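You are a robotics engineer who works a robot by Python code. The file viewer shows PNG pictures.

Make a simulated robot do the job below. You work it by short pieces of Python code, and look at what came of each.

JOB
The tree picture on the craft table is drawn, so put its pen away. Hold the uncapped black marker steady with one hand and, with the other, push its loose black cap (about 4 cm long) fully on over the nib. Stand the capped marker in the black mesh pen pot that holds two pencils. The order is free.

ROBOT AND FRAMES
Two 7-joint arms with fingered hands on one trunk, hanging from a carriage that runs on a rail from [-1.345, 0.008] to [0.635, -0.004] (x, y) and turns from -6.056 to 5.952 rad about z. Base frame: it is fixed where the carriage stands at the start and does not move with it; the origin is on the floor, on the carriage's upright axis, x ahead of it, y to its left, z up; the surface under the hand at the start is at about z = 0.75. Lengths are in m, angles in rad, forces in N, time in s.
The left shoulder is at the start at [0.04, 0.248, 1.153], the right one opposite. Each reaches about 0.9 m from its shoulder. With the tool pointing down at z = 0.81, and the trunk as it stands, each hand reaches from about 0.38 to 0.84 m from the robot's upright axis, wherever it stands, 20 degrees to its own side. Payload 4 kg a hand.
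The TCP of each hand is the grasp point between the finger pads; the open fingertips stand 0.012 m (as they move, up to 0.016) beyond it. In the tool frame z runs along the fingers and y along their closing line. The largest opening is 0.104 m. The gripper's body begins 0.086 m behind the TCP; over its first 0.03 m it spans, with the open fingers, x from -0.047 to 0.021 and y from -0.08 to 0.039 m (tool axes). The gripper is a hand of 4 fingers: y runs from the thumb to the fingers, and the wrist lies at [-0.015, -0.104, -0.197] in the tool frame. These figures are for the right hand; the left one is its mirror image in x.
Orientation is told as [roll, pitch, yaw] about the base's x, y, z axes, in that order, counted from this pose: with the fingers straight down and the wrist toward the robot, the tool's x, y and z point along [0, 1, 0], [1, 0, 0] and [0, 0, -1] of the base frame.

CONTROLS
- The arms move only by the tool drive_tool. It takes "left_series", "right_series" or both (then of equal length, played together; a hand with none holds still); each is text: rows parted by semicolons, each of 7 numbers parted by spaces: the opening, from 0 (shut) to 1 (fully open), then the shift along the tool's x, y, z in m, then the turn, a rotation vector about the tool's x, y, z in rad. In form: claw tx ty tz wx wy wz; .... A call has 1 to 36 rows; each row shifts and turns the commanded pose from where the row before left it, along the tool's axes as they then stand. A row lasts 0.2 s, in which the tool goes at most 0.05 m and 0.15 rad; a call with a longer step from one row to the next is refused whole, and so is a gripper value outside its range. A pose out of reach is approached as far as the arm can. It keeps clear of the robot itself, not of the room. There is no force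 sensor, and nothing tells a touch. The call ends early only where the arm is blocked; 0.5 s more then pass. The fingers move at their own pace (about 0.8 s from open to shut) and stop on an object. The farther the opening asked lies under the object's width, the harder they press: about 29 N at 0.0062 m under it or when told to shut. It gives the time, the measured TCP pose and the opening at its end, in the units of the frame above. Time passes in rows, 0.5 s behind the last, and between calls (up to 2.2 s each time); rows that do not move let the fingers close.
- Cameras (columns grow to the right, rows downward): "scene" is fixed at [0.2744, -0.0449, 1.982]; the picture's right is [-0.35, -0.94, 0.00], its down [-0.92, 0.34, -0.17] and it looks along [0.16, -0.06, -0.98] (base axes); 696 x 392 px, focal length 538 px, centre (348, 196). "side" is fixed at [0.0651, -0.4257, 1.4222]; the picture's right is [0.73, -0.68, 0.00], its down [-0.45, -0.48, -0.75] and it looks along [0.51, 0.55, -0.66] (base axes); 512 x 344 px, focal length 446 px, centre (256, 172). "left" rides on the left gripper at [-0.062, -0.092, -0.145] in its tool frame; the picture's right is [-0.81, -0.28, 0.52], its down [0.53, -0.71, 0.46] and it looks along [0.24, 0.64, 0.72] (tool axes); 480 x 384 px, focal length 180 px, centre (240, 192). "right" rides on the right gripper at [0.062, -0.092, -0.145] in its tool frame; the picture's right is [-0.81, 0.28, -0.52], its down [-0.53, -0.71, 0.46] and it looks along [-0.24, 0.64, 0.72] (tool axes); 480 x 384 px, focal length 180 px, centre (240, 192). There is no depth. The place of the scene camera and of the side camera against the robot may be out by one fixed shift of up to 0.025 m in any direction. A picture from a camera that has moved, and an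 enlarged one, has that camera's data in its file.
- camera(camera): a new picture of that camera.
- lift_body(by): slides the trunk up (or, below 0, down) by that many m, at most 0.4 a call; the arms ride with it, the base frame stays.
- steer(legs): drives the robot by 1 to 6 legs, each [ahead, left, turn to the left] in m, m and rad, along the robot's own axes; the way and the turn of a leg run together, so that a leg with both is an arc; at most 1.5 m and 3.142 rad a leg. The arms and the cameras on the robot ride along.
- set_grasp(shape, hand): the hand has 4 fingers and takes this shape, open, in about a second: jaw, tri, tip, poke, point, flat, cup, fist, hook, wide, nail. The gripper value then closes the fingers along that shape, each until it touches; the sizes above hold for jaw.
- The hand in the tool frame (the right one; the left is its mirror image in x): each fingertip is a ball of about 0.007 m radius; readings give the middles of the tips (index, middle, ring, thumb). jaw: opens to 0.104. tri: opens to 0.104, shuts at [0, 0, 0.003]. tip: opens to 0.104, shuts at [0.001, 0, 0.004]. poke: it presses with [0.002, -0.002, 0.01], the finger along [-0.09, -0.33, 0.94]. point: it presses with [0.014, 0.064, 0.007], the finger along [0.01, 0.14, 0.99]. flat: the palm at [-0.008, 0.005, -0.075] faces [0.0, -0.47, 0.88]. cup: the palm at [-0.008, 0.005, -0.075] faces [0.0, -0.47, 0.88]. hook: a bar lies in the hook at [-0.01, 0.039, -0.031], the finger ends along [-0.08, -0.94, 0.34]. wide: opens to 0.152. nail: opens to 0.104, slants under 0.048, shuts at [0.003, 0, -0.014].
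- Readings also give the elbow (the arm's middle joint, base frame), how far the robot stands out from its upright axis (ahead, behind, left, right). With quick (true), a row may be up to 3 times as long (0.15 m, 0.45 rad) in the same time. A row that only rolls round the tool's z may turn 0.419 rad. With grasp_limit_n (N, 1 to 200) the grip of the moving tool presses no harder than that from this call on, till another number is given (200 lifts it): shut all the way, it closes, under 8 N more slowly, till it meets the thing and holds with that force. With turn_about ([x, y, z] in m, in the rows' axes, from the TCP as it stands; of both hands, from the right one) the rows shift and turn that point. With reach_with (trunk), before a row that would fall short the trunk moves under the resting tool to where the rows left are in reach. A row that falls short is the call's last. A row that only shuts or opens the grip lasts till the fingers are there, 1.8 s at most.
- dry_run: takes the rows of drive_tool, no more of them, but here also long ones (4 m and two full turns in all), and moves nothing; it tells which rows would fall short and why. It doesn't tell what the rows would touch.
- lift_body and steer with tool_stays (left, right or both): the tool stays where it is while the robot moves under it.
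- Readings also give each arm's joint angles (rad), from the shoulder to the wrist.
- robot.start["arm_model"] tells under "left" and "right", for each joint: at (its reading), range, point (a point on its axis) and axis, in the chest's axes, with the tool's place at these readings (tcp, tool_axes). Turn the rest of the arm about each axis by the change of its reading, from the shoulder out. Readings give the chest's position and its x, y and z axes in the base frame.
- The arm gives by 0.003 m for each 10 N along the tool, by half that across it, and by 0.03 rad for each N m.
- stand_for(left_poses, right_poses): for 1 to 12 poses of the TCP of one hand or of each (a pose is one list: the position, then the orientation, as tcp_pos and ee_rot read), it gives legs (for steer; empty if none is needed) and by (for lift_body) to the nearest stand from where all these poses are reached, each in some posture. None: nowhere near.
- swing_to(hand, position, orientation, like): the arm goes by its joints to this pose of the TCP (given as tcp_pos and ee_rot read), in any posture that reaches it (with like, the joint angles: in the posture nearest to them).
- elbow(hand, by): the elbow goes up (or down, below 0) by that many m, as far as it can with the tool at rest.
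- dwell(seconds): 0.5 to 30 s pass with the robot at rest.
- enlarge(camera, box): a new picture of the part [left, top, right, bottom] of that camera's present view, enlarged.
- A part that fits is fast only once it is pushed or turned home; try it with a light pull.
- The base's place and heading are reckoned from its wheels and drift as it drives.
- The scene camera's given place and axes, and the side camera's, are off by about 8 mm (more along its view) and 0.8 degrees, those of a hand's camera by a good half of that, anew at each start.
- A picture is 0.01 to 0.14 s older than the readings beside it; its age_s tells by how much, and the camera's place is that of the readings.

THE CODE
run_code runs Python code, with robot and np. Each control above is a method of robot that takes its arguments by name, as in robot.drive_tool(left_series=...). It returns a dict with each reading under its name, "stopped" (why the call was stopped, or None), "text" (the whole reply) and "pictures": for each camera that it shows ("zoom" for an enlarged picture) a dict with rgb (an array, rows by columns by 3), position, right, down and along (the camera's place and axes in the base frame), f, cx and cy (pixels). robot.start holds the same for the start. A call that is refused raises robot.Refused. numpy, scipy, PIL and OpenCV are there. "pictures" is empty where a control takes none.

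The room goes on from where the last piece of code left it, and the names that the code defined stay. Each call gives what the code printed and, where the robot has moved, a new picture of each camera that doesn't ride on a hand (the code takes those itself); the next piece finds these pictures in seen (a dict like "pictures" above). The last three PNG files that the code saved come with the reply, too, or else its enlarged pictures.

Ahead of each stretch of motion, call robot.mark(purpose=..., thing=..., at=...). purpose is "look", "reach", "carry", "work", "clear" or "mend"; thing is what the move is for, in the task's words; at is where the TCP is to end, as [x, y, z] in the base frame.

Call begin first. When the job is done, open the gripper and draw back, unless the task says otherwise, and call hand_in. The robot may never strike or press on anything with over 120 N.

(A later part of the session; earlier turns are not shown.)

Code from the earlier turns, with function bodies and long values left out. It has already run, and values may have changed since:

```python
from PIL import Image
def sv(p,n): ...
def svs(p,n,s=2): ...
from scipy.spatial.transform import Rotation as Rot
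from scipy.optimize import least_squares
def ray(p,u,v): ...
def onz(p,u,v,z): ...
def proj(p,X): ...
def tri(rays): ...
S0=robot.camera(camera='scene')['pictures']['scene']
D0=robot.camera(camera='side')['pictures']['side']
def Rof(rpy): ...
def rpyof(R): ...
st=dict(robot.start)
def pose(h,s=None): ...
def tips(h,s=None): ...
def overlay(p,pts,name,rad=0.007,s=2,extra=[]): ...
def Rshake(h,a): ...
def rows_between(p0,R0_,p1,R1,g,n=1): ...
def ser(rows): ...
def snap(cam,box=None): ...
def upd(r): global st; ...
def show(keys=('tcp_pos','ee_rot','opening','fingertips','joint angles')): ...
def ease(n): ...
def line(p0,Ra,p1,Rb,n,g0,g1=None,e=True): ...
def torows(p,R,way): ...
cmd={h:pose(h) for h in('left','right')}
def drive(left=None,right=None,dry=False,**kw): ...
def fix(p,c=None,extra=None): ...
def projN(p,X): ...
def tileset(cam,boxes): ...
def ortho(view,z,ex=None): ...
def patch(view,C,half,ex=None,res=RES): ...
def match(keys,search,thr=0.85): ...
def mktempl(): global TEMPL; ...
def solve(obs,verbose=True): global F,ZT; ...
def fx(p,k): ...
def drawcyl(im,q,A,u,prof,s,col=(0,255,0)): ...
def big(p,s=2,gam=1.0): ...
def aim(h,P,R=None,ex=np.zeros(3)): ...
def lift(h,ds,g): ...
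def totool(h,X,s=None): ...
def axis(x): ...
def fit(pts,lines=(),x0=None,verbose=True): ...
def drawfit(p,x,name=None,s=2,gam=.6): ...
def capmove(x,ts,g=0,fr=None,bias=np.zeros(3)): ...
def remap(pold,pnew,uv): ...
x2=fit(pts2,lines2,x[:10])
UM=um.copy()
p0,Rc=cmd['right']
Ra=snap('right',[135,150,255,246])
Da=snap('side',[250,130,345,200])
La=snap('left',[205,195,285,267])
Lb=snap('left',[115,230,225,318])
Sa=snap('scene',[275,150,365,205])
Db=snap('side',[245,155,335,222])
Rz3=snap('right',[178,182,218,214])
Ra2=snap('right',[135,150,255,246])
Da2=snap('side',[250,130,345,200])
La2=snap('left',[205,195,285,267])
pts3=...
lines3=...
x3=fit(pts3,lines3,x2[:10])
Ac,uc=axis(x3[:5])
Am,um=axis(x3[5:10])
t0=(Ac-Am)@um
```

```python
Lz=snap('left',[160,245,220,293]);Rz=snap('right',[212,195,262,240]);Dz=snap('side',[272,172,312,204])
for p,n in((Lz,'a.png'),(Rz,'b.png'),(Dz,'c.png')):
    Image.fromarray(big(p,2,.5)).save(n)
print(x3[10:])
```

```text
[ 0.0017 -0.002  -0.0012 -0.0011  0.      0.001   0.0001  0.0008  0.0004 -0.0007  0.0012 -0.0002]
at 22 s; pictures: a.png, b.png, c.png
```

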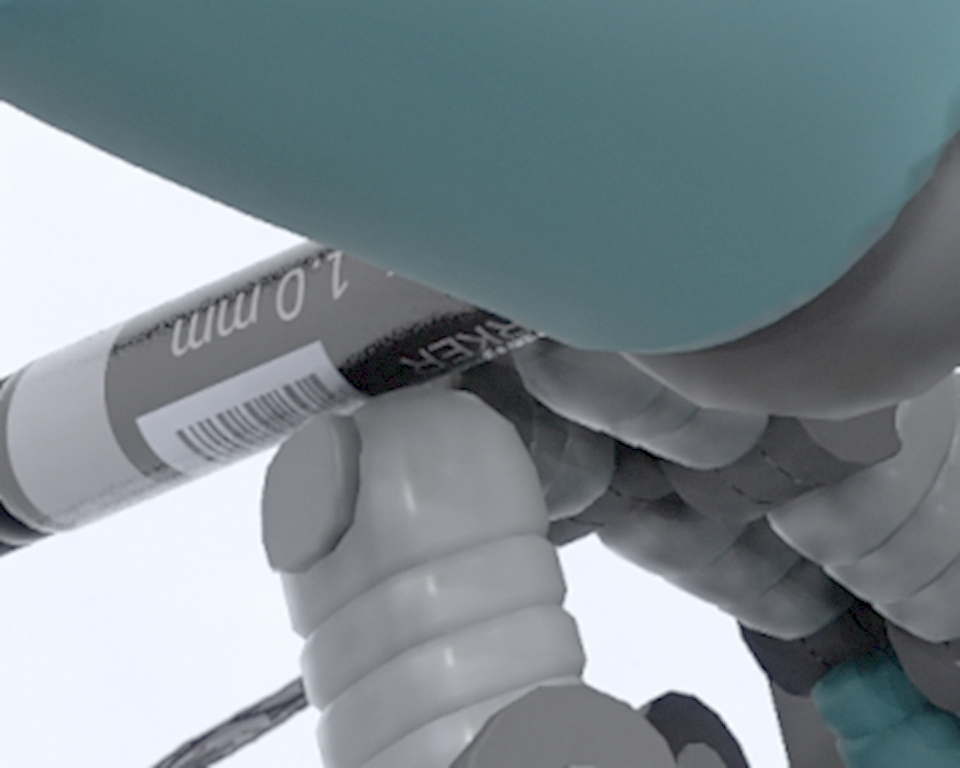

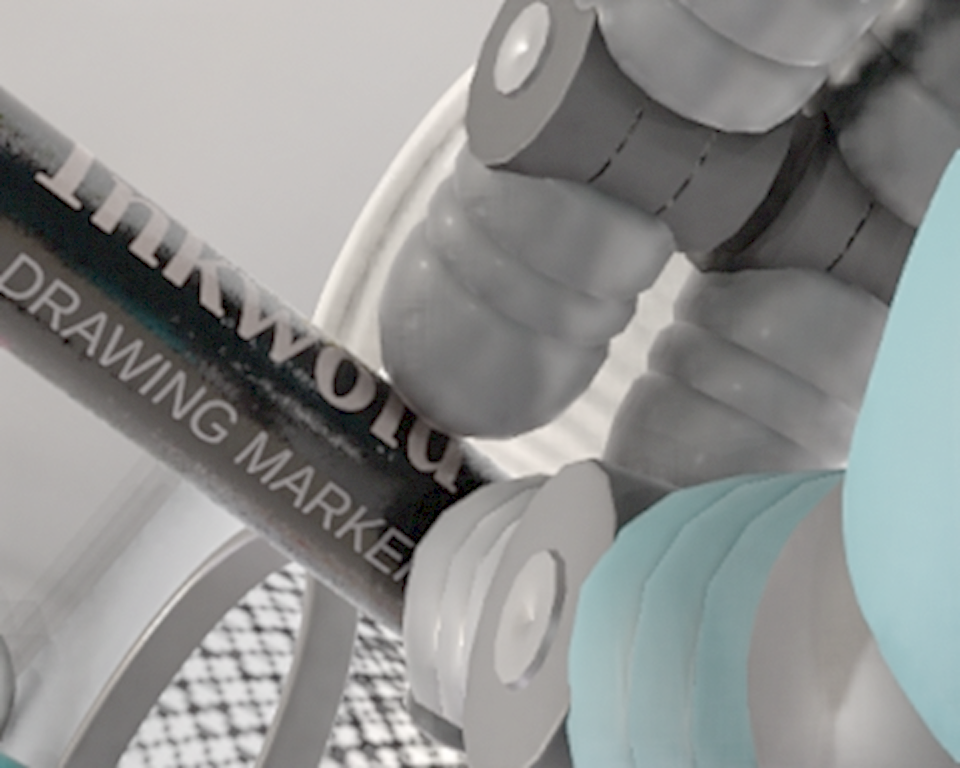

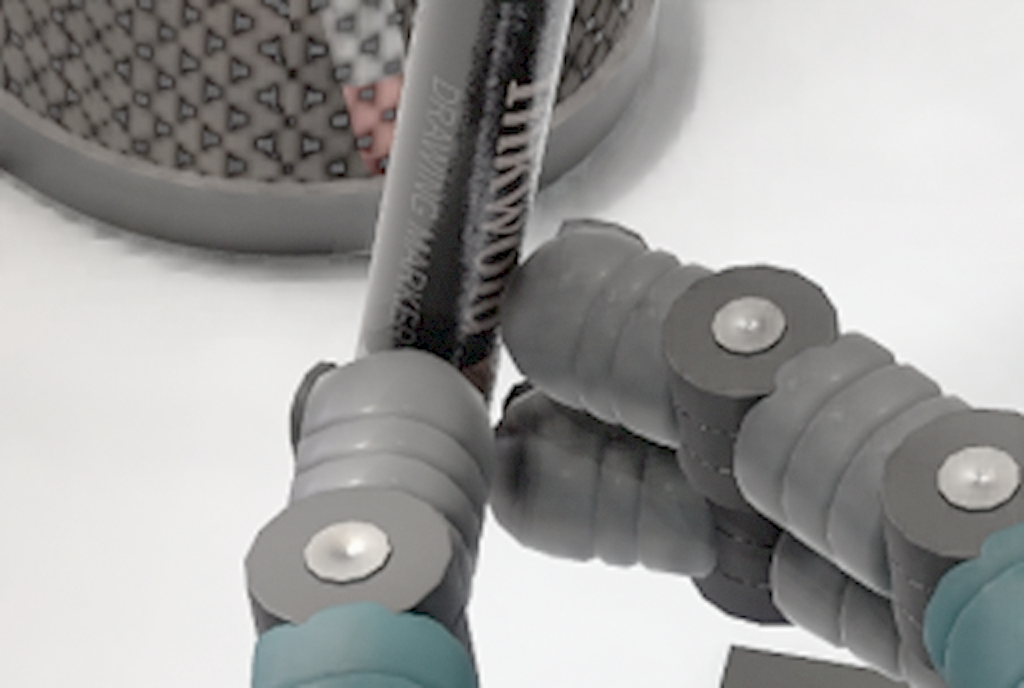

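```python
C=np.array([0.5,-0.06,0.935])
angs=np.cumsum([0.0,.03,.055,.07,.08,.09,.10,.11,.12,.125,.125,.12,.10,.06,.025])
pre=np.interp(angs,[0,.6,1.3],[.0015,.0035,.0035])
def pitchway(h,pre=None,g=0):
    p0,R0_=cmd[h];w=[]
    for i,a_ in enumerate(angs):
        Q=Rot.from_rotvec([0,a_,0]).as_matrix();d=np.zeros(3) if pre is None else np.array([np.cos(1.25),np.sin(1.25),0])*pre[i]
        w.append((C+Q@(p0+d-C),Q@R0_,g))
    return w
wl=pitchway('left');wr=pitchway('right',pre);print(np.degrees(angs[-1]),wl[-1][0],wr[-1][0])
d=drive(left=wl,right=wr,dry=True);print(d['text'])
# joint path by the arm model, to see that nothing has to swing fast
AM=robot.start['arm_model']
def fk(h,q):
    m=AM[h];R=np.eye(3);t=np.zeros(3);pts=[]
    for i in range(7):
        a_=np.array(m['axis'][i]);p=np.array(m['point'][i]);Q=Rot.from_rotvec(a_/np.linalg.norm(a_)*(q[i]-m['at'][i])).as_matrix()
        pts.append(R@p+t);t=R@(p-Q@p)+t;R=R@Q
    o=np.array([0,0,1.153]);return R@m['tcp']+t+o,R@np.array(m['tool_axes']).T,np.array(pts)+o
def ik(h,q0,p,R):
    rg=np.array(AM[h]['range'])
    def res(q):
        P,Q,_=fk(h,q);return np.r_[(P-p)*10,Rot.from_matrix(Q@R.T).as_rotvec()*2,(q-q0)*.02]
    s=least_squares(res,np.clip(q0,rg[:,0]+1e-3,rg[:,1]-1e-3),bounds=(rg[:,0],rg[:,1]));return s.x,np.linalg.norm(s.fun[:6])
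for h,w in(('left',wl),('right',wr)):
    q=np.array(st[h+'_joint angles']);print(h,q,fk(h,q)[0])
    for i,(p,R,g) in enumerate(w):
        q,e=ik(h,q,p,R)
        if i%3==2: print(np.degrees(angs[i]).round(),q.round(2),round(e,3),fk(h,q)[2][[3,5]].round(2).tolist())
```

```text
69.32789321082961 [ 0.5334 -0.0532  0.9479] [ 0.4621 -0.0629  0.9192]
every row is in reach
left fingertips at the last pose, as now bent (base frame): [[0.544, -0.054, 0.942], [0.529, -0.052, 0.936], [0.502, 0.006, 0.969], [0.529, -0.06, 0.955]]
right fingertips at the last pose, as now bent (base frame): [[0.474, -0.063, 0.915], [0.457, -0.062, 0.91], [0.429, -0.113, 0.939], [0.46, -0.056, 0.927]]
left [ 0.051  0.232 -0.653  2.147 -0.291 -0.574  2.021] [ 0.5002 -0.0526  0.9694]
5.0 [ 0.09  0.23 -0.66  2.17 -0.21 -0.69  2.02] 0.0 [[0.09, 0.31, 0.84], [0.32, 0.08, 0.98]]
19.0 [ 0.19  0.21 -0.64  2.18 -0.   -0.98  2.01] 0.0 [[0.13, 0.3, 0.84], [0.34, 0.08, 1.02]]
38.0 [ 0.33  0.12 -0.57  2.12  0.23 -1.35  2.04] 0.0 [[0.17, 0.27, 0.85], [0.38, 0.08, 1.07]]
59.0 [ 0.47  0.01 -0.47  1.95  0.43 -1.68  2.11] 0.0 [[0.21, 0.24, 0.88], [0.43, 0.08, 1.1]]
69.0 [ 0.54 -0.04 -0.42  1.84  0.51 -1.81  2.15] 0.0 [[0.23, 0.22, 0.89], [0.47, 0.08, 1.11]]
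right [-0.246  0.227 -0.262  2.082  0.756 -0.25   0.979] [ 0.501  -0.0657  0.8962]
5.0 [-0.27  0.15 -0.22  2.12  0.68 -0.4   1.03] 0.0 [[-0.02, -0.29, 0.83], [0.32, -0.2, 0.89]]
19.0 [-0.28  0.   -0.15  2.24  0.49 -0.77  1.22] 0.0 [[-0.02, -0.24, 0.83], [0.31, -0.2, 0.94]]
38.0 [-0.17 -0.07 -0.14  2.31  0.35 -1.26  1.46] 0.0 [[0.02, -0.22, 0.83], [0.33, -0.2, 1.0]]
59.0 [ 0.05 -0.13 -0.11  2.28  0.33 -1.77  1.68] 0.0 [[0.09, -0.2, 0.83], [0.36, -0.2, 1.06]]
69.0 [ 0.17 -0.16 -0.09  2.22  0.34 -1.99  1.78] 0.0 [[0.12, -0.19, 0.84], [0.39, -0.2, 1.08]]
at 22 s; pictures: scene, side
```

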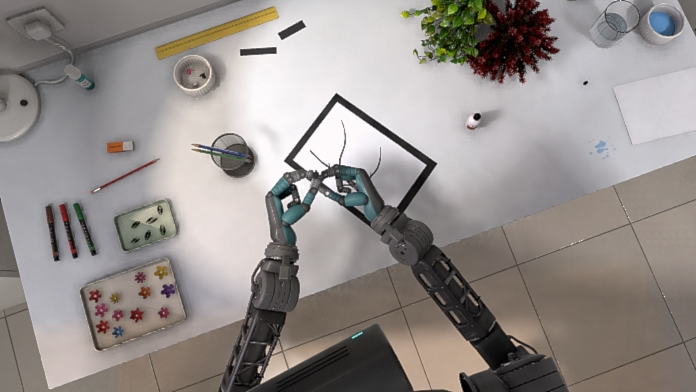

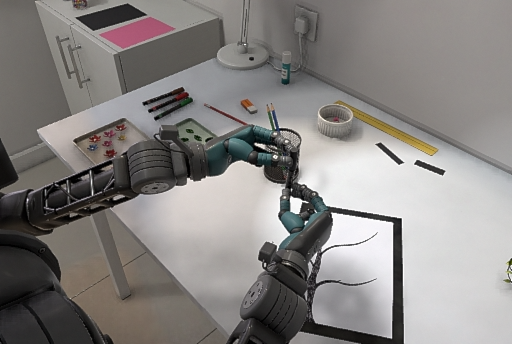

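```python
angs=np.cumsum([0.0,.03,.055,.07,.08,.09,.10,.11,.115,.12,.115,.10,.08,.05,.02])
pre=np.interp(angs,[0,.6,1.3],[.0015,.0035,.0035])
low=[np.array([0,0,-0.06*(a_/angs[-1])**2]) for a_ in angs]
wl=[(p+d,R,g) for (p,R,g),d in zip(pitchway('left'),low)];wr=[(p+d,R,g) for (p,R,g),d in zip(pitchway('right',pre),low)]
d=drive(left=wl,right=wr,dry=True);print(np.degrees(angs[-1]),d['text'][:40])
assert 'every row is in reach' in d['text']
robot.mark(purpose='mend',thing='black marker, slipped in the right grip: tip it level to regrip',at=[float(v) for v in wr[-1][0]])
r=drive(left=wl,right=wr);show()
Ra=snap('right',[135,150,255,246]);La=snap('left',[205,195,285,267]);Lb=snap('left',[115,230,225,318])
u=proj(fix(S0),(wl[-1][0]+wr[-1][0])/2);Sa=snap('scene',[u[0]-55,u[1]-36,u[0]+55,u[1]+36])
u=proj(fix(D0),(wl[-1][0]+wr[-1][0])/2);Da=snap('side',[u[0]-55,u[1]-37,u[0]+55,u[1]+37])
Image.fromarray(np.hstack([big(Ra,2,.55),big(Lb,2,.55)])).save('a.png');Image.fromarray(big(Sa,2,.55)).save('b.png');Image.fromarray(big(Da,2,.55)).save('c.png')
```

```text
65.03070974734844 every row is in reach
left fingertips at
left pos [ 0.5325 -0.0537  0.8893] err [ 0.0002 -0.0005 -0.0011] roterr [0.0047 0.0034 0.0005] open 0.0036
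right pos [ 0.4642 -0.0611  0.8572] err [0.0008 0.0018 0.0008] roterr [ 0.0018 -0.0023  0.0018] open 0.0076
t 25.7 stopped None
t 25.7 stopped None
  left tcp_pos [0.5325, -0.0537, 0.8893]
  left ee_rot [-0.767, 0.97, 0.859]
  left opening 0.0036
  left fingertips [[-0.0078, 0.0064, 0.0043], [0.008, 0.0084, 0.0034], [0.0242, -0.0035, -0.0661], [-0.0002, -0.0117, 0.0039]]
  left joint angles [0.56, 0.241, -0.675, 1.845, 0.656, -1.491, 2.295]
  right tcp_pos [0.4642, -0.0611, 0.8572]
  right ee_rot [0.839, 0.964, -0.829]
  right opening 0.0076
  right fingertips [[0.0086, 0.0074, 0.003], [-0.0092, 0.0056, 0.0033], [-0.0249, -0.0057, -0.0587], [0.0003, -0.0101, 0.0023]]
  right joint angles [0.061, 0.201, -0.25, 2.183, 0.555, -1.595, 1.946]
at 26 s; pictures: scene, side, a.png, b.png, c.png
```

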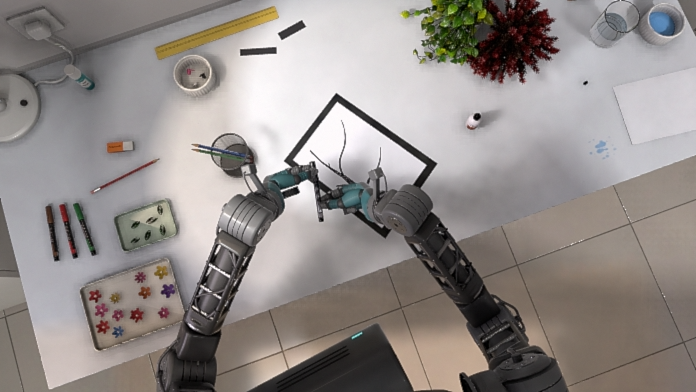

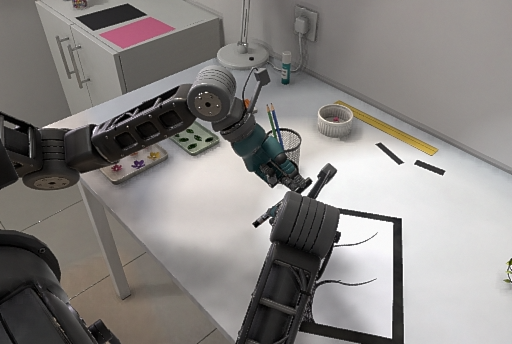

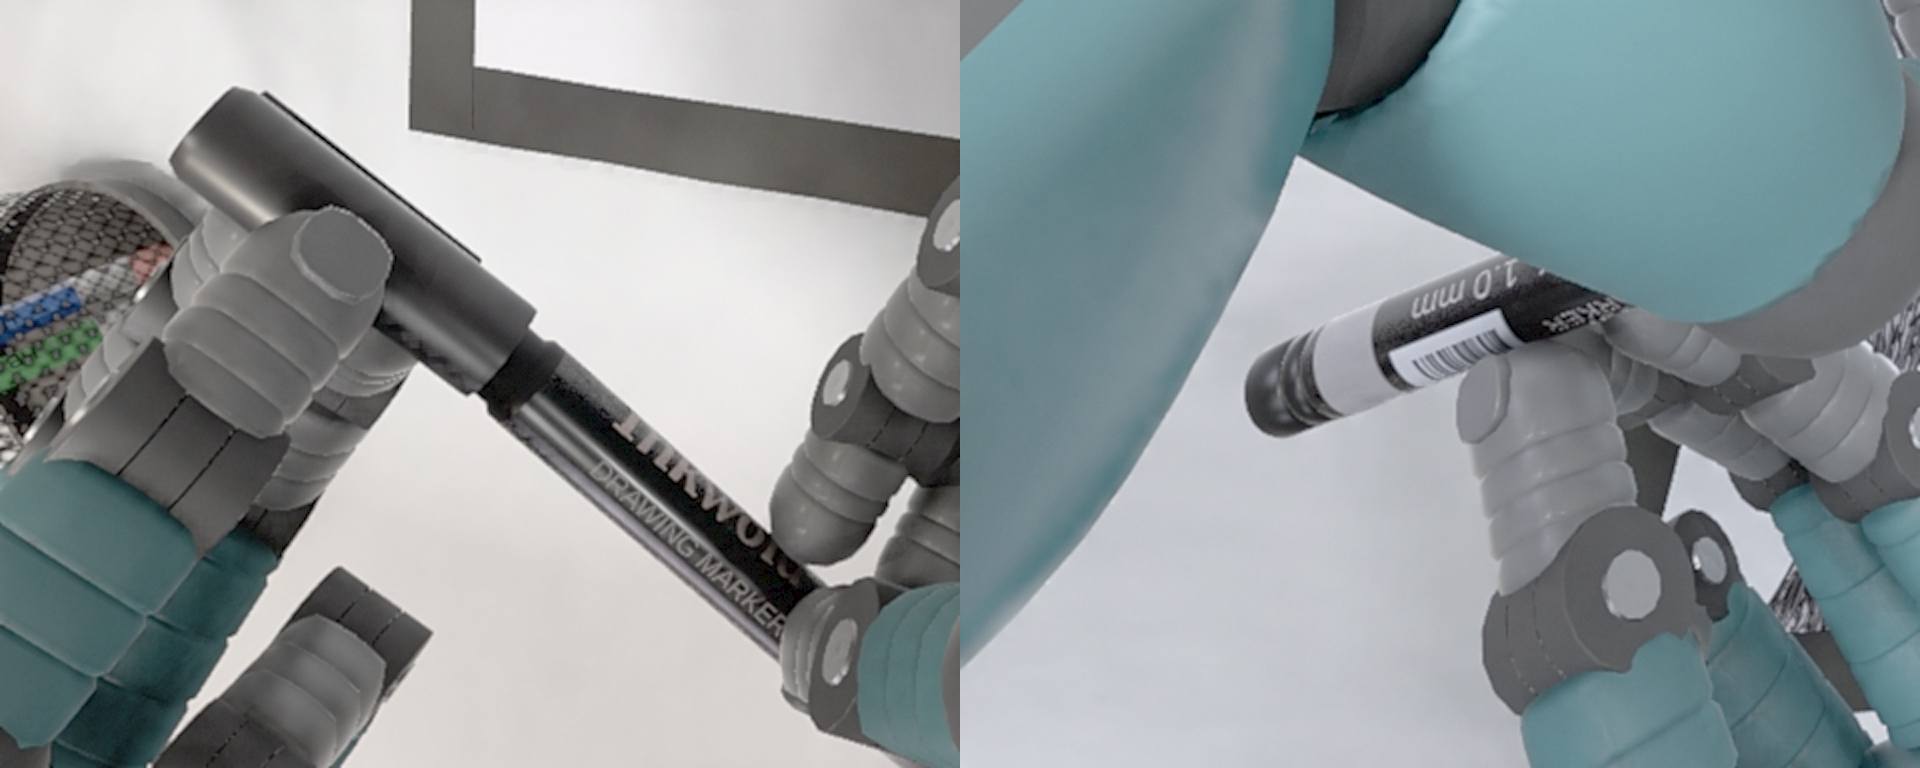

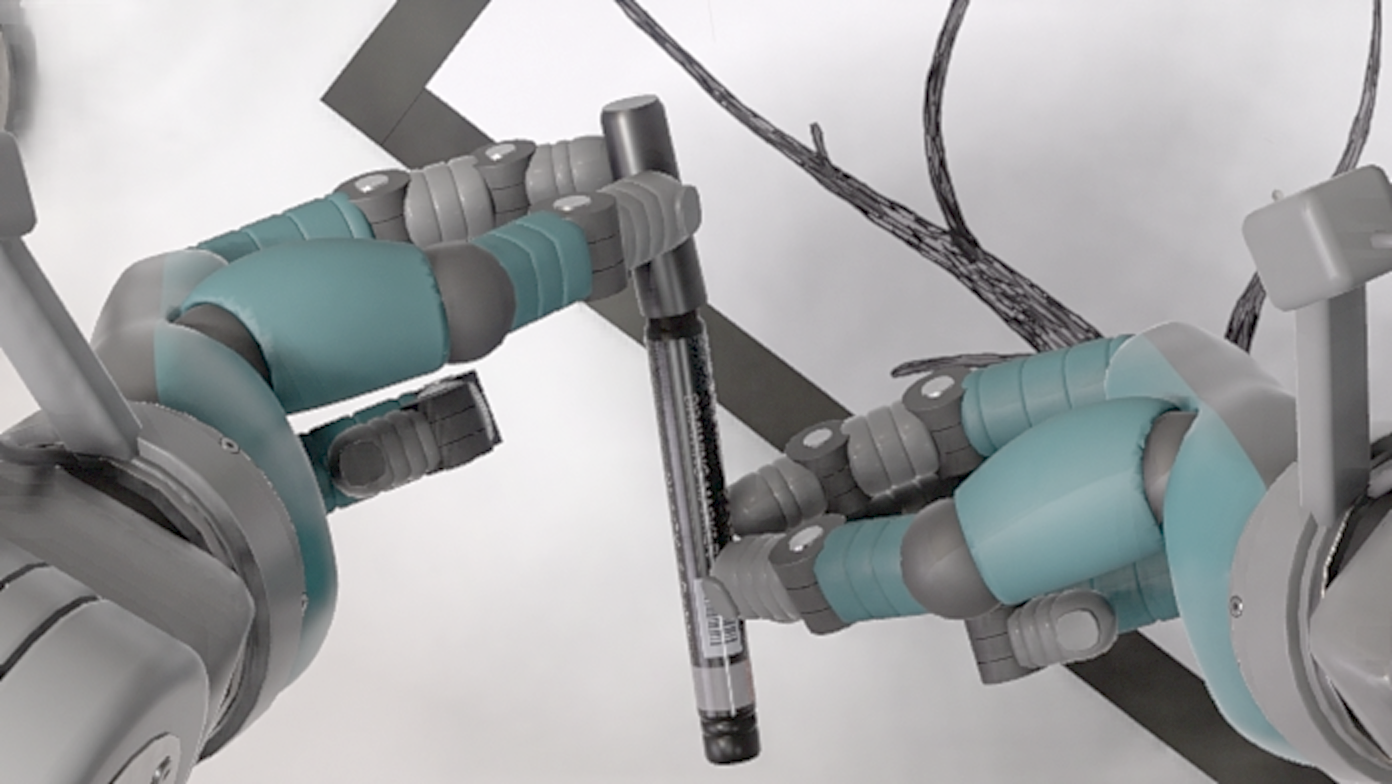

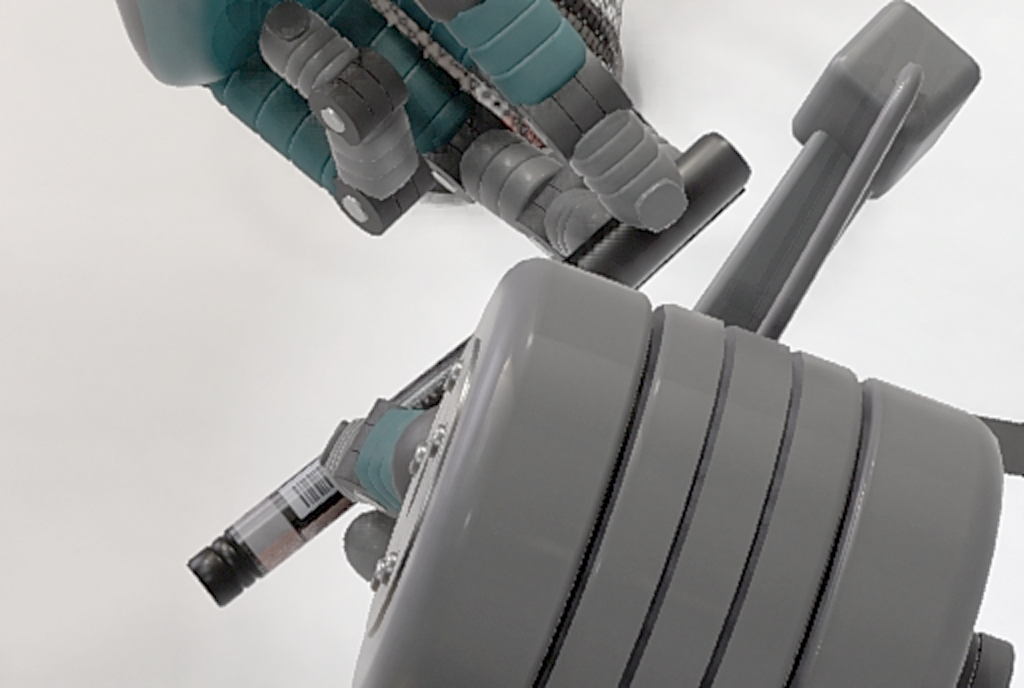

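```python
robot.mark(purpose='mend',thing='black marker: grip the barrel anew',at=[0.465,-0.056,0.855])
p0,Rc=cmd['right'];zt=Rc[:,2]
r=drive(right=[(p0,Rc,.36),(p0,Rc,.36),(p0+zt*.003,Rc,.36),(p0+zt*.006,Rc,.36)])
show(('tcp_pos','fingertips','opening'))
def look4():
    global Ra,La,Lb,Sa,Da
    Ra=snap('right',[135,150,275,262]);La=snap('left',[205,195,285,267]);Lb=snap('left',[115,230,225,318])
    m=(cmd['left'][0]+cmd['right'][0])/2
    u=proj(fix(S0),m);Sa=snap('scene',[u[0]-55,u[1]-36,u[0]+55,u[1]+36])
    u=proj(fix(D0),m);Da=snap('side',[u[0]-55,u[1]-37,u[0]+55,u[1]+37])
    Image.fromarray(np.hstack([big(Ra,2,.55),big(Lb,2,.55)])).save('a.png');Image.fromarray(big(Sa,2,.55)).save('b.png');Image.fromarray(np.hstack([big(Da,2,.55),big(La,2,.55)[:688]])).save('c.png')
look4()
```

```text
right pos [ 0.4676 -0.0562  0.8547] err [0.0031 0.0013 0.0006] roterr [-0.0015 -0.0046  0.0016] open 0.0358
t 27.7 stopped None
t 27.7 stopped None
  left tcp_pos [0.533, -0.0542, 0.8897]
  left fingertips [[-0.0099, 0.0059, 0.0024], [0.008, 0.0084, 0.0034], [0.0242, -0.0035, -0.0661], [0.001, -0.0125, 0.0027]]
  left opening 0.0033
  right tcp_pos [0.4676, -0.0562, 0.8547]
  right fingertips [[0.009, 0.0256, 0.0046], [-0.0092, 0.0259, 0.0039], [-0.0244, -0.0065, -0.0551], [-0.0007, -0.0269, 0.0024]]
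  right opening 0.0358
at 28 s; pictures: scene, side, a.png, b.png, c.png
```

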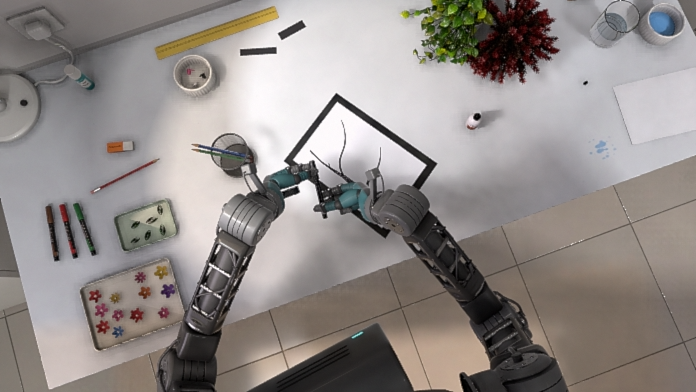

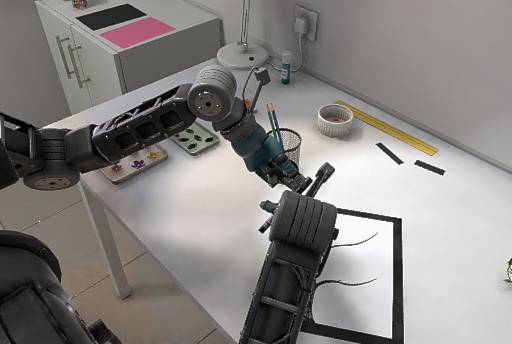

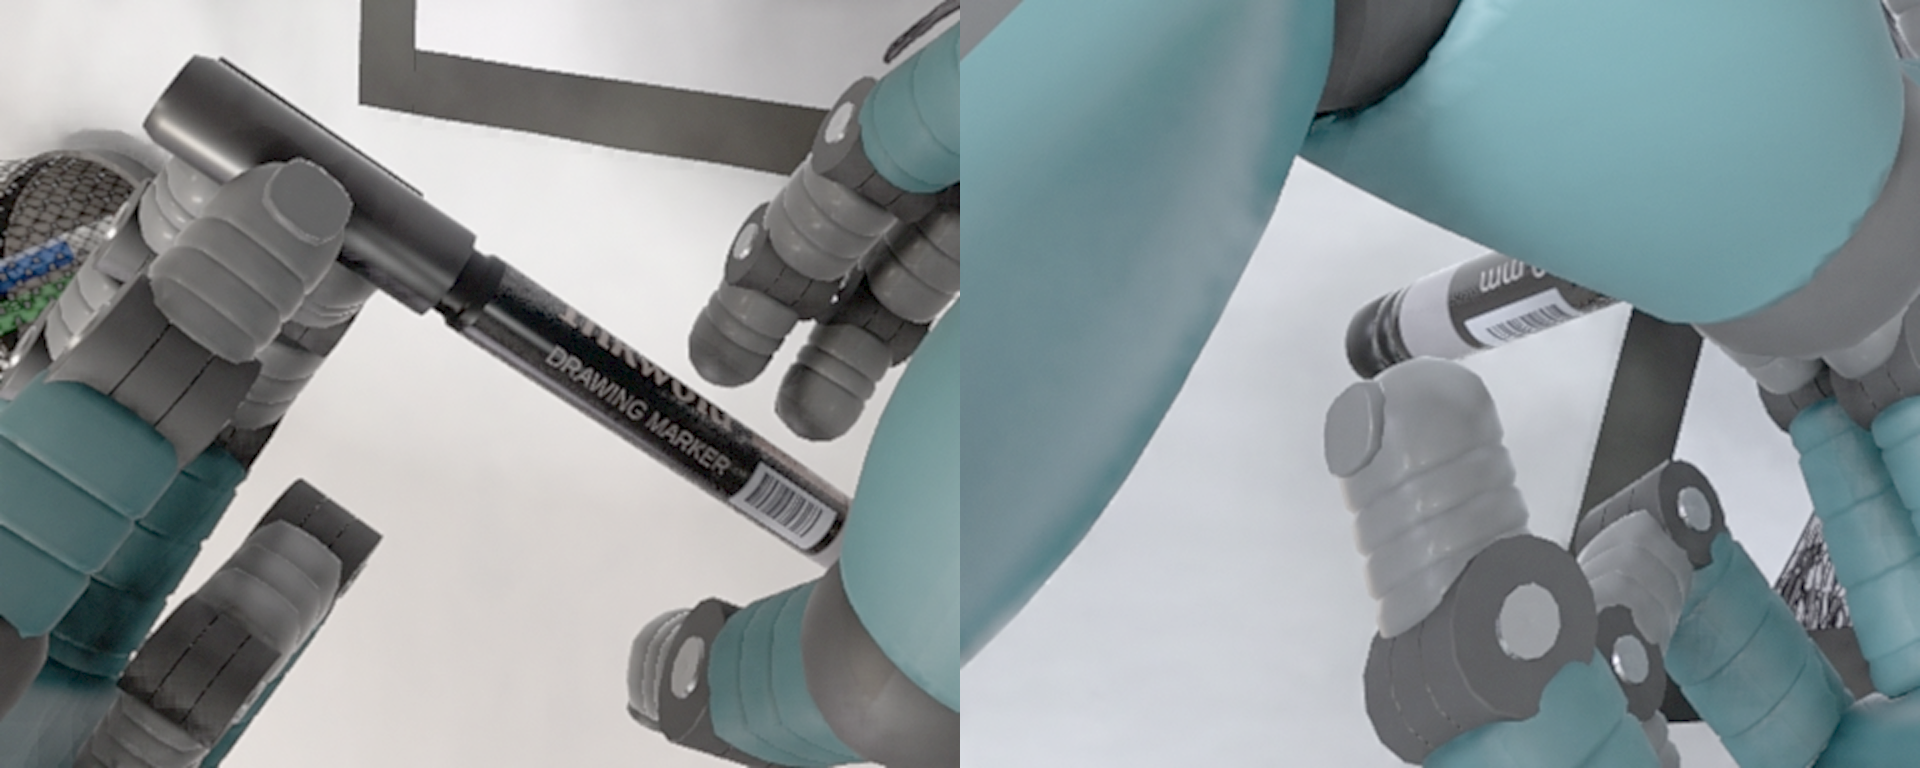

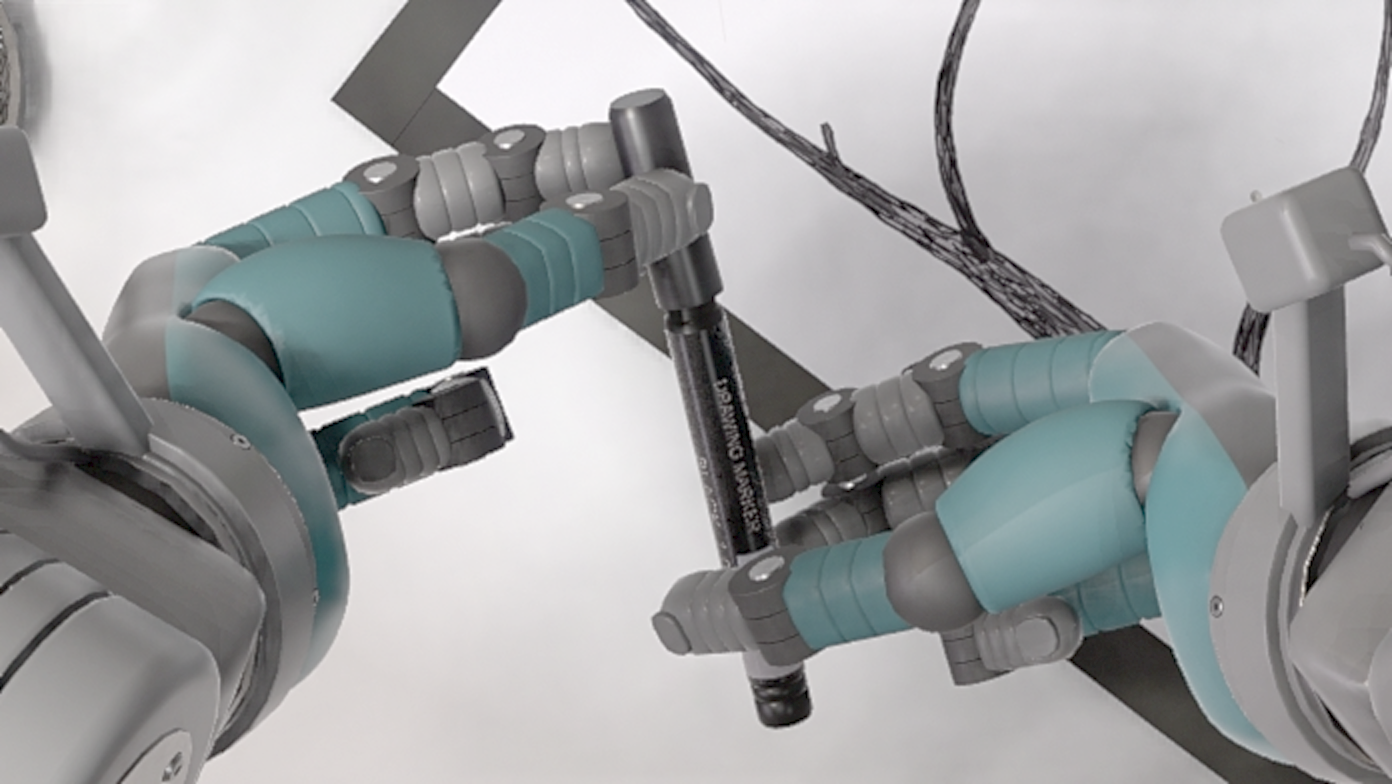

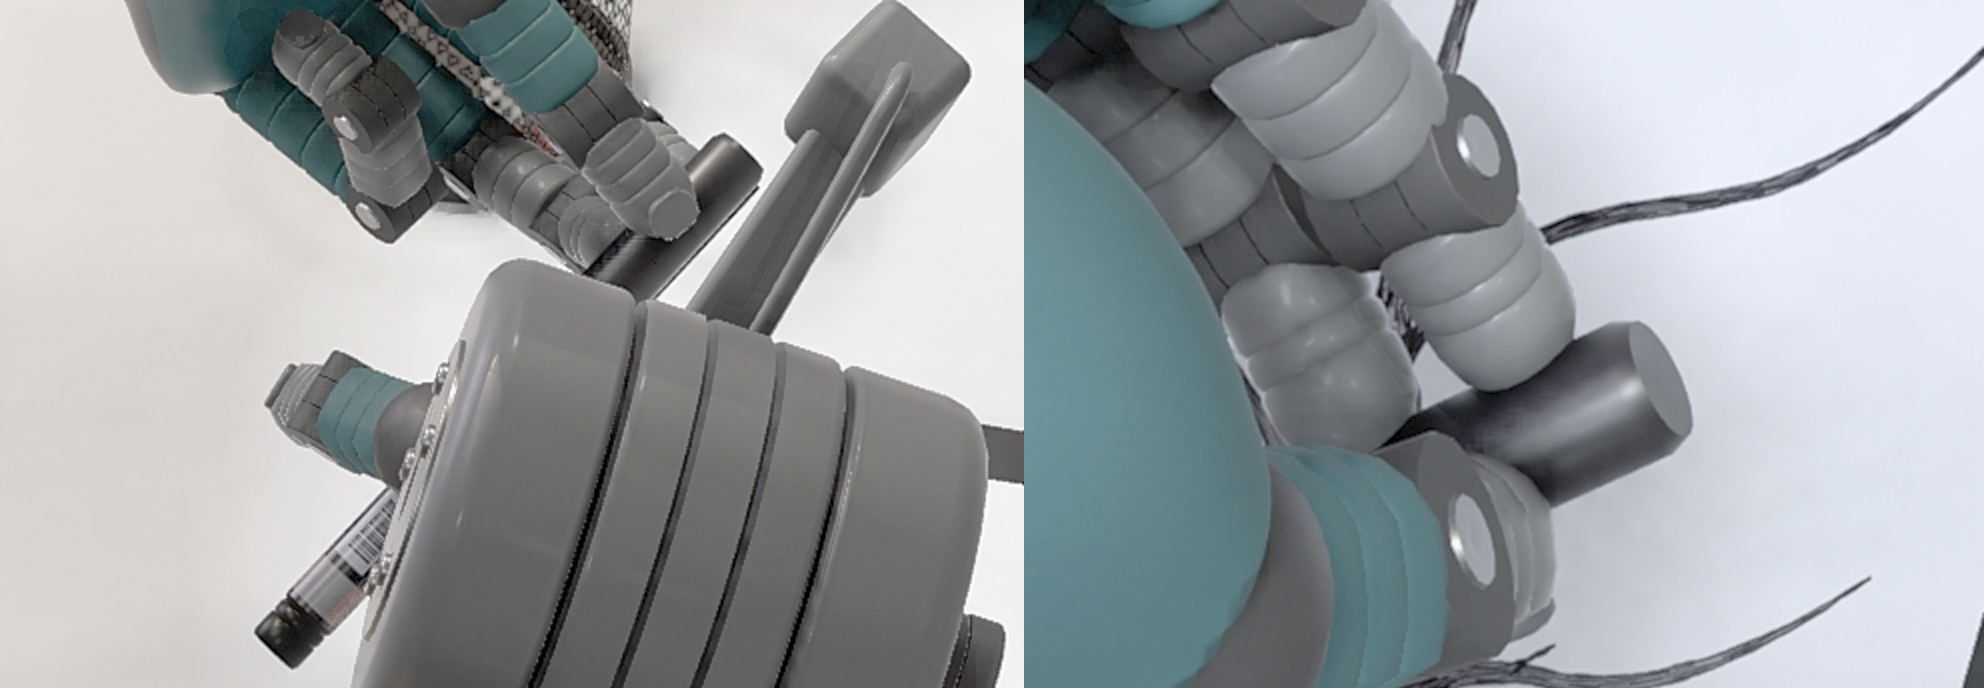

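```python
pts4=[(Ra,'c',.041,(169,90),.00025),(Ra,'c',0,(449.5,275.5),.00015),(Ra,'m',-.0358,(483,298),.0002),(Sa,'c',.041,(637,100),.0002),(Sa,'c',0,(690,300),.0003),(Sa,'m',-.0358,(697,323),.0003),(Sa,'m',-.1205,(785,716),.0004),
      (Da,'c',.041,(743,156),.0003),(Da,'m',-.1205,(273,647),.0003),(La,'c',.041,(637,377),.00015),(Lb,'m',-.1195,(415,342),.0007)]
lines4=[(Ra,'m',(830,530),.0003),(Ra,'m',(650,410),.0003),(Sa,'m',(745,545),.0002),(Da,'m',(345,570),.0003),(Da,'c',(625,272),.0004)]
x4=fit(pts4,lines4,[.51,-.06,.88,2.1,0,.54,-.06,.89,1.6,0])
Ac,uc=axis(x4[:5]);Am,um=axis(x4[5:10]);t0=(Ac-Am)@um;print('depth',t0,'offset',Ac-Am-um*t0,'uc',uc,'um',um,np.degrees(np.arccos(uc@um)))
print('cap in left tool',totool('left',Ac-x4[10:13]),totool('left',Ac+uc*.041-x4[10:13]),x4[10:])
for t in(-.035,-.07,-.083,-.095,-.12): print('marker in right tool',t,totool('right',Am+um*t-x4[13:16]),'cap axis',totool('right',Ac+uc*(t-t0)-x4[13:16]))
drawfit(Ra,x4,'a.png',gam=.5);drawfit(Sa,x4,'b.png',gam=.5);drawfit(Da,x4,'c.png',gam=.5)
for n,a_,b_ in(('index',(730,346),(783,468)),('middle',(819,398),(800,543)),('thumb',(678,660),(697,612))):
    X,e=tri([ray(fix(Ra,extra=np.r_[0,0,0,x4[13:16]]),a_[0]/2,a_[1]/2),ray(fix(Sa,extra=np.r_[0,0,0,x4[19:22]]),b_[0]/2,b_[1]/2)]);print(n,totool('right',X-x4[13:16]),e)
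```

```text
cap [ 0.5141 -0.0612  0.877   1.8273 -0.1629] marker [ 0.5397 -0.0646  0.8925  1.5936 -0.2134]
res [ 0.7 -0.6 -0.6  0.4  0.2 -0.5  0.1 -0.   0.2 -0.6 -0.7  1.4 -0.6 -0.7 -1.1 -0.8 -0.1 -0.4 -0.2  0.1  1.1  0.4  0.8  0.  -0.5 -0.5 -1.6 -1.1 -1.4 -0.4  1.2
  1.2  0.7  0.1  0.2 -0.  -0.3  0.  -0.2]
cap-marker [-0.0256  0.0034 -0.0155  0.2337  0.0505] +- [0.0004 0.0005 0.0009 0.0797 0.0152]
depth -0.030137312442423025 offset [-0.0003 -0.      0.0004] uc [ 0.8746 -0.078   0.4786] um [ 0.8416 -0.1127  0.5281] 3.9476666556698348
cap in left tool [0.0205 0.0015 0.007 ] [-0.0203 -0.0028  0.0069] [-0.0016 -0.0021 -0.0006  0.0018  0.0018  0.001   0.0002  0.0003 -0.0001 -0.0004  0.0001 -0.0004]
marker in right tool -0.035 [ 0.0447  0.0035 -0.0053] cap axis [ 0.0446  0.0028 -0.0059]
marker in right tool -0.07 [0.0102 0.0055 0.0001] cap axis [ 0.0098  0.0036 -0.0024]
marker in right tool -0.083 [-0.0026  0.0063  0.0021] cap axis [-0.0032  0.0038 -0.0012]
marker in right tool -0.095 [-0.0145  0.007   0.0039] cap axis [-0.0151  0.0041  0.    ]
marker in right tool -0.12 [-0.0391  0.0085  0.0078] cap axis [-0.04    0.0046  0.0025]
index [ 0.0072  0.0201 -0.0049] [0.0003 0.0003]
middle [-0.0107  0.0239 -0.0013] [0.0004 0.0004]
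thumb [-0.0033 -0.0254  0.002 ] [0.0003 0.0003]
at 28 s; pictures: a.png, b.png, c.png
```

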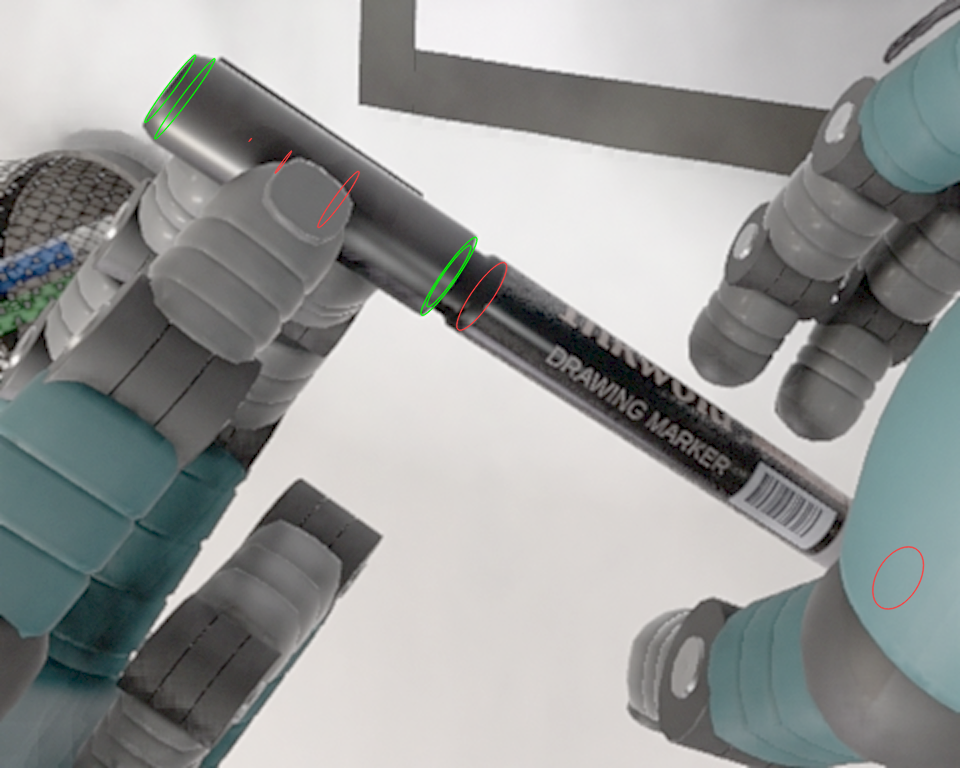

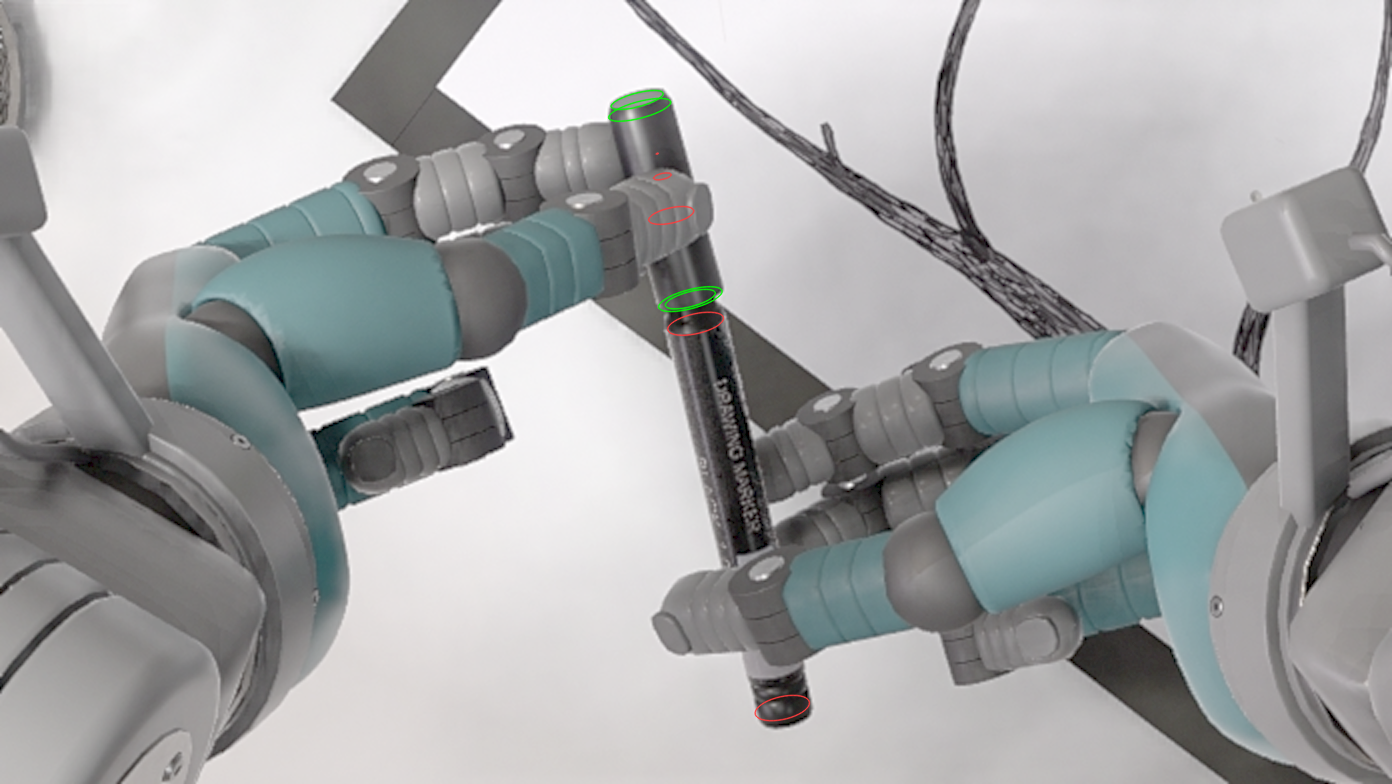

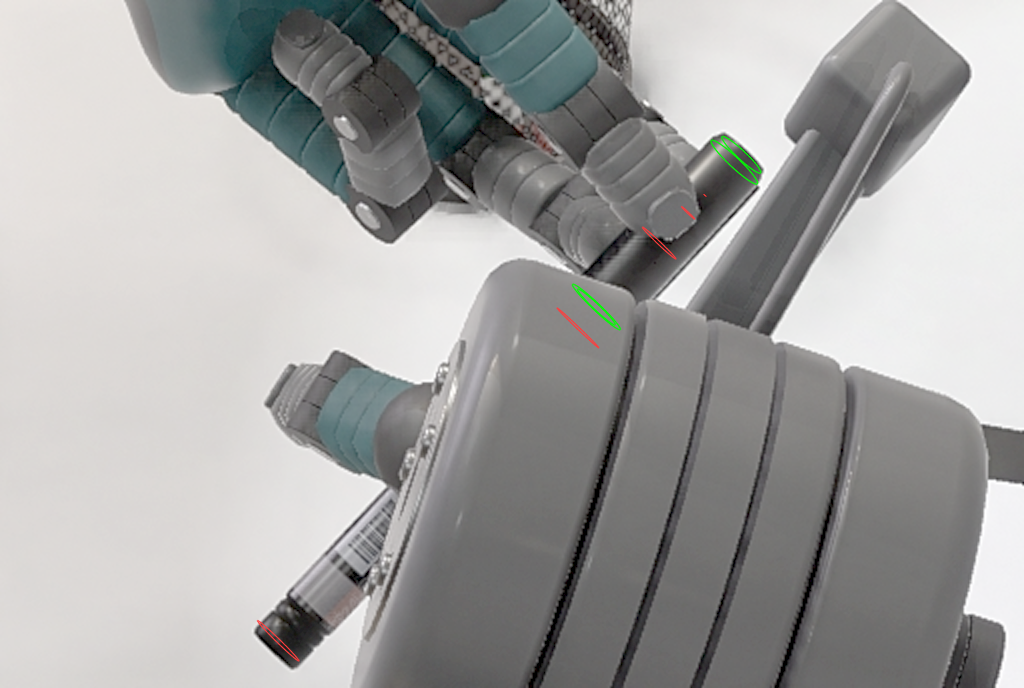

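```python
pm,Rm_=pose('right');pm=pm+x4[13:16]
w=np.cross(Rm_[:,0],um);dR=Rot.from_rotvec(w/np.linalg.norm(w)*np.arcsin(np.linalg.norm(w))).as_matrix()
Rn=dR@Rm_;G=Am-um*.080;pn=G-Rn@[0,-0.0015,0.003]
pr=cmd['right'][0]+(pn-pm);Rr=dR@cmd['right'][1];print(pn-pm,np.degrees(np.linalg.norm(w)))
wr=line(*cmd['right'],pr,Rr,3,.36,.22)+[(pr,Rr,0)]
robot.mark(purpose='mend',thing='black marker: grip the barrel anew',at=[float(v) for v in pn])
r=drive(right=wr,grasp_limit_n=15)
show(('tcp_pos','fingertips','opening'));look4()
```

```text
[ 0.0027 -0.0045 -0.0058] 9.472626131452849
right pos [ 0.4674 -0.0612  0.8487] err [0.0002 0.0008 0.0003] roterr [ 0.     -0.0025 -0.0021] open 0.0044
t 30.0 stopped None
t 30.0 stopped None
  left tcp_pos [0.5329, -0.0531, 0.8889]
  left fingertips [[-0.0099, 0.0059, 0.0024], [0.008, 0.0084, 0.0034], [0.0242, -0.0035, -0.0661], [0.0, -0.0106, 0.0039]]
  left opening 0.0022
  right tcp_pos [0.4674, -0.0612, 0.8487]
  right fingertips [[0.009, 0.0095, 0.0056], [-0.0085, 0.0092, 0.0042], [-0.0243, -0.0065, -0.06], [0.0002, -0.0116, 0.0031]]
  right opening 0.0044
at 30 s; pictures: scene, side, a.png, b.png, c.png
```

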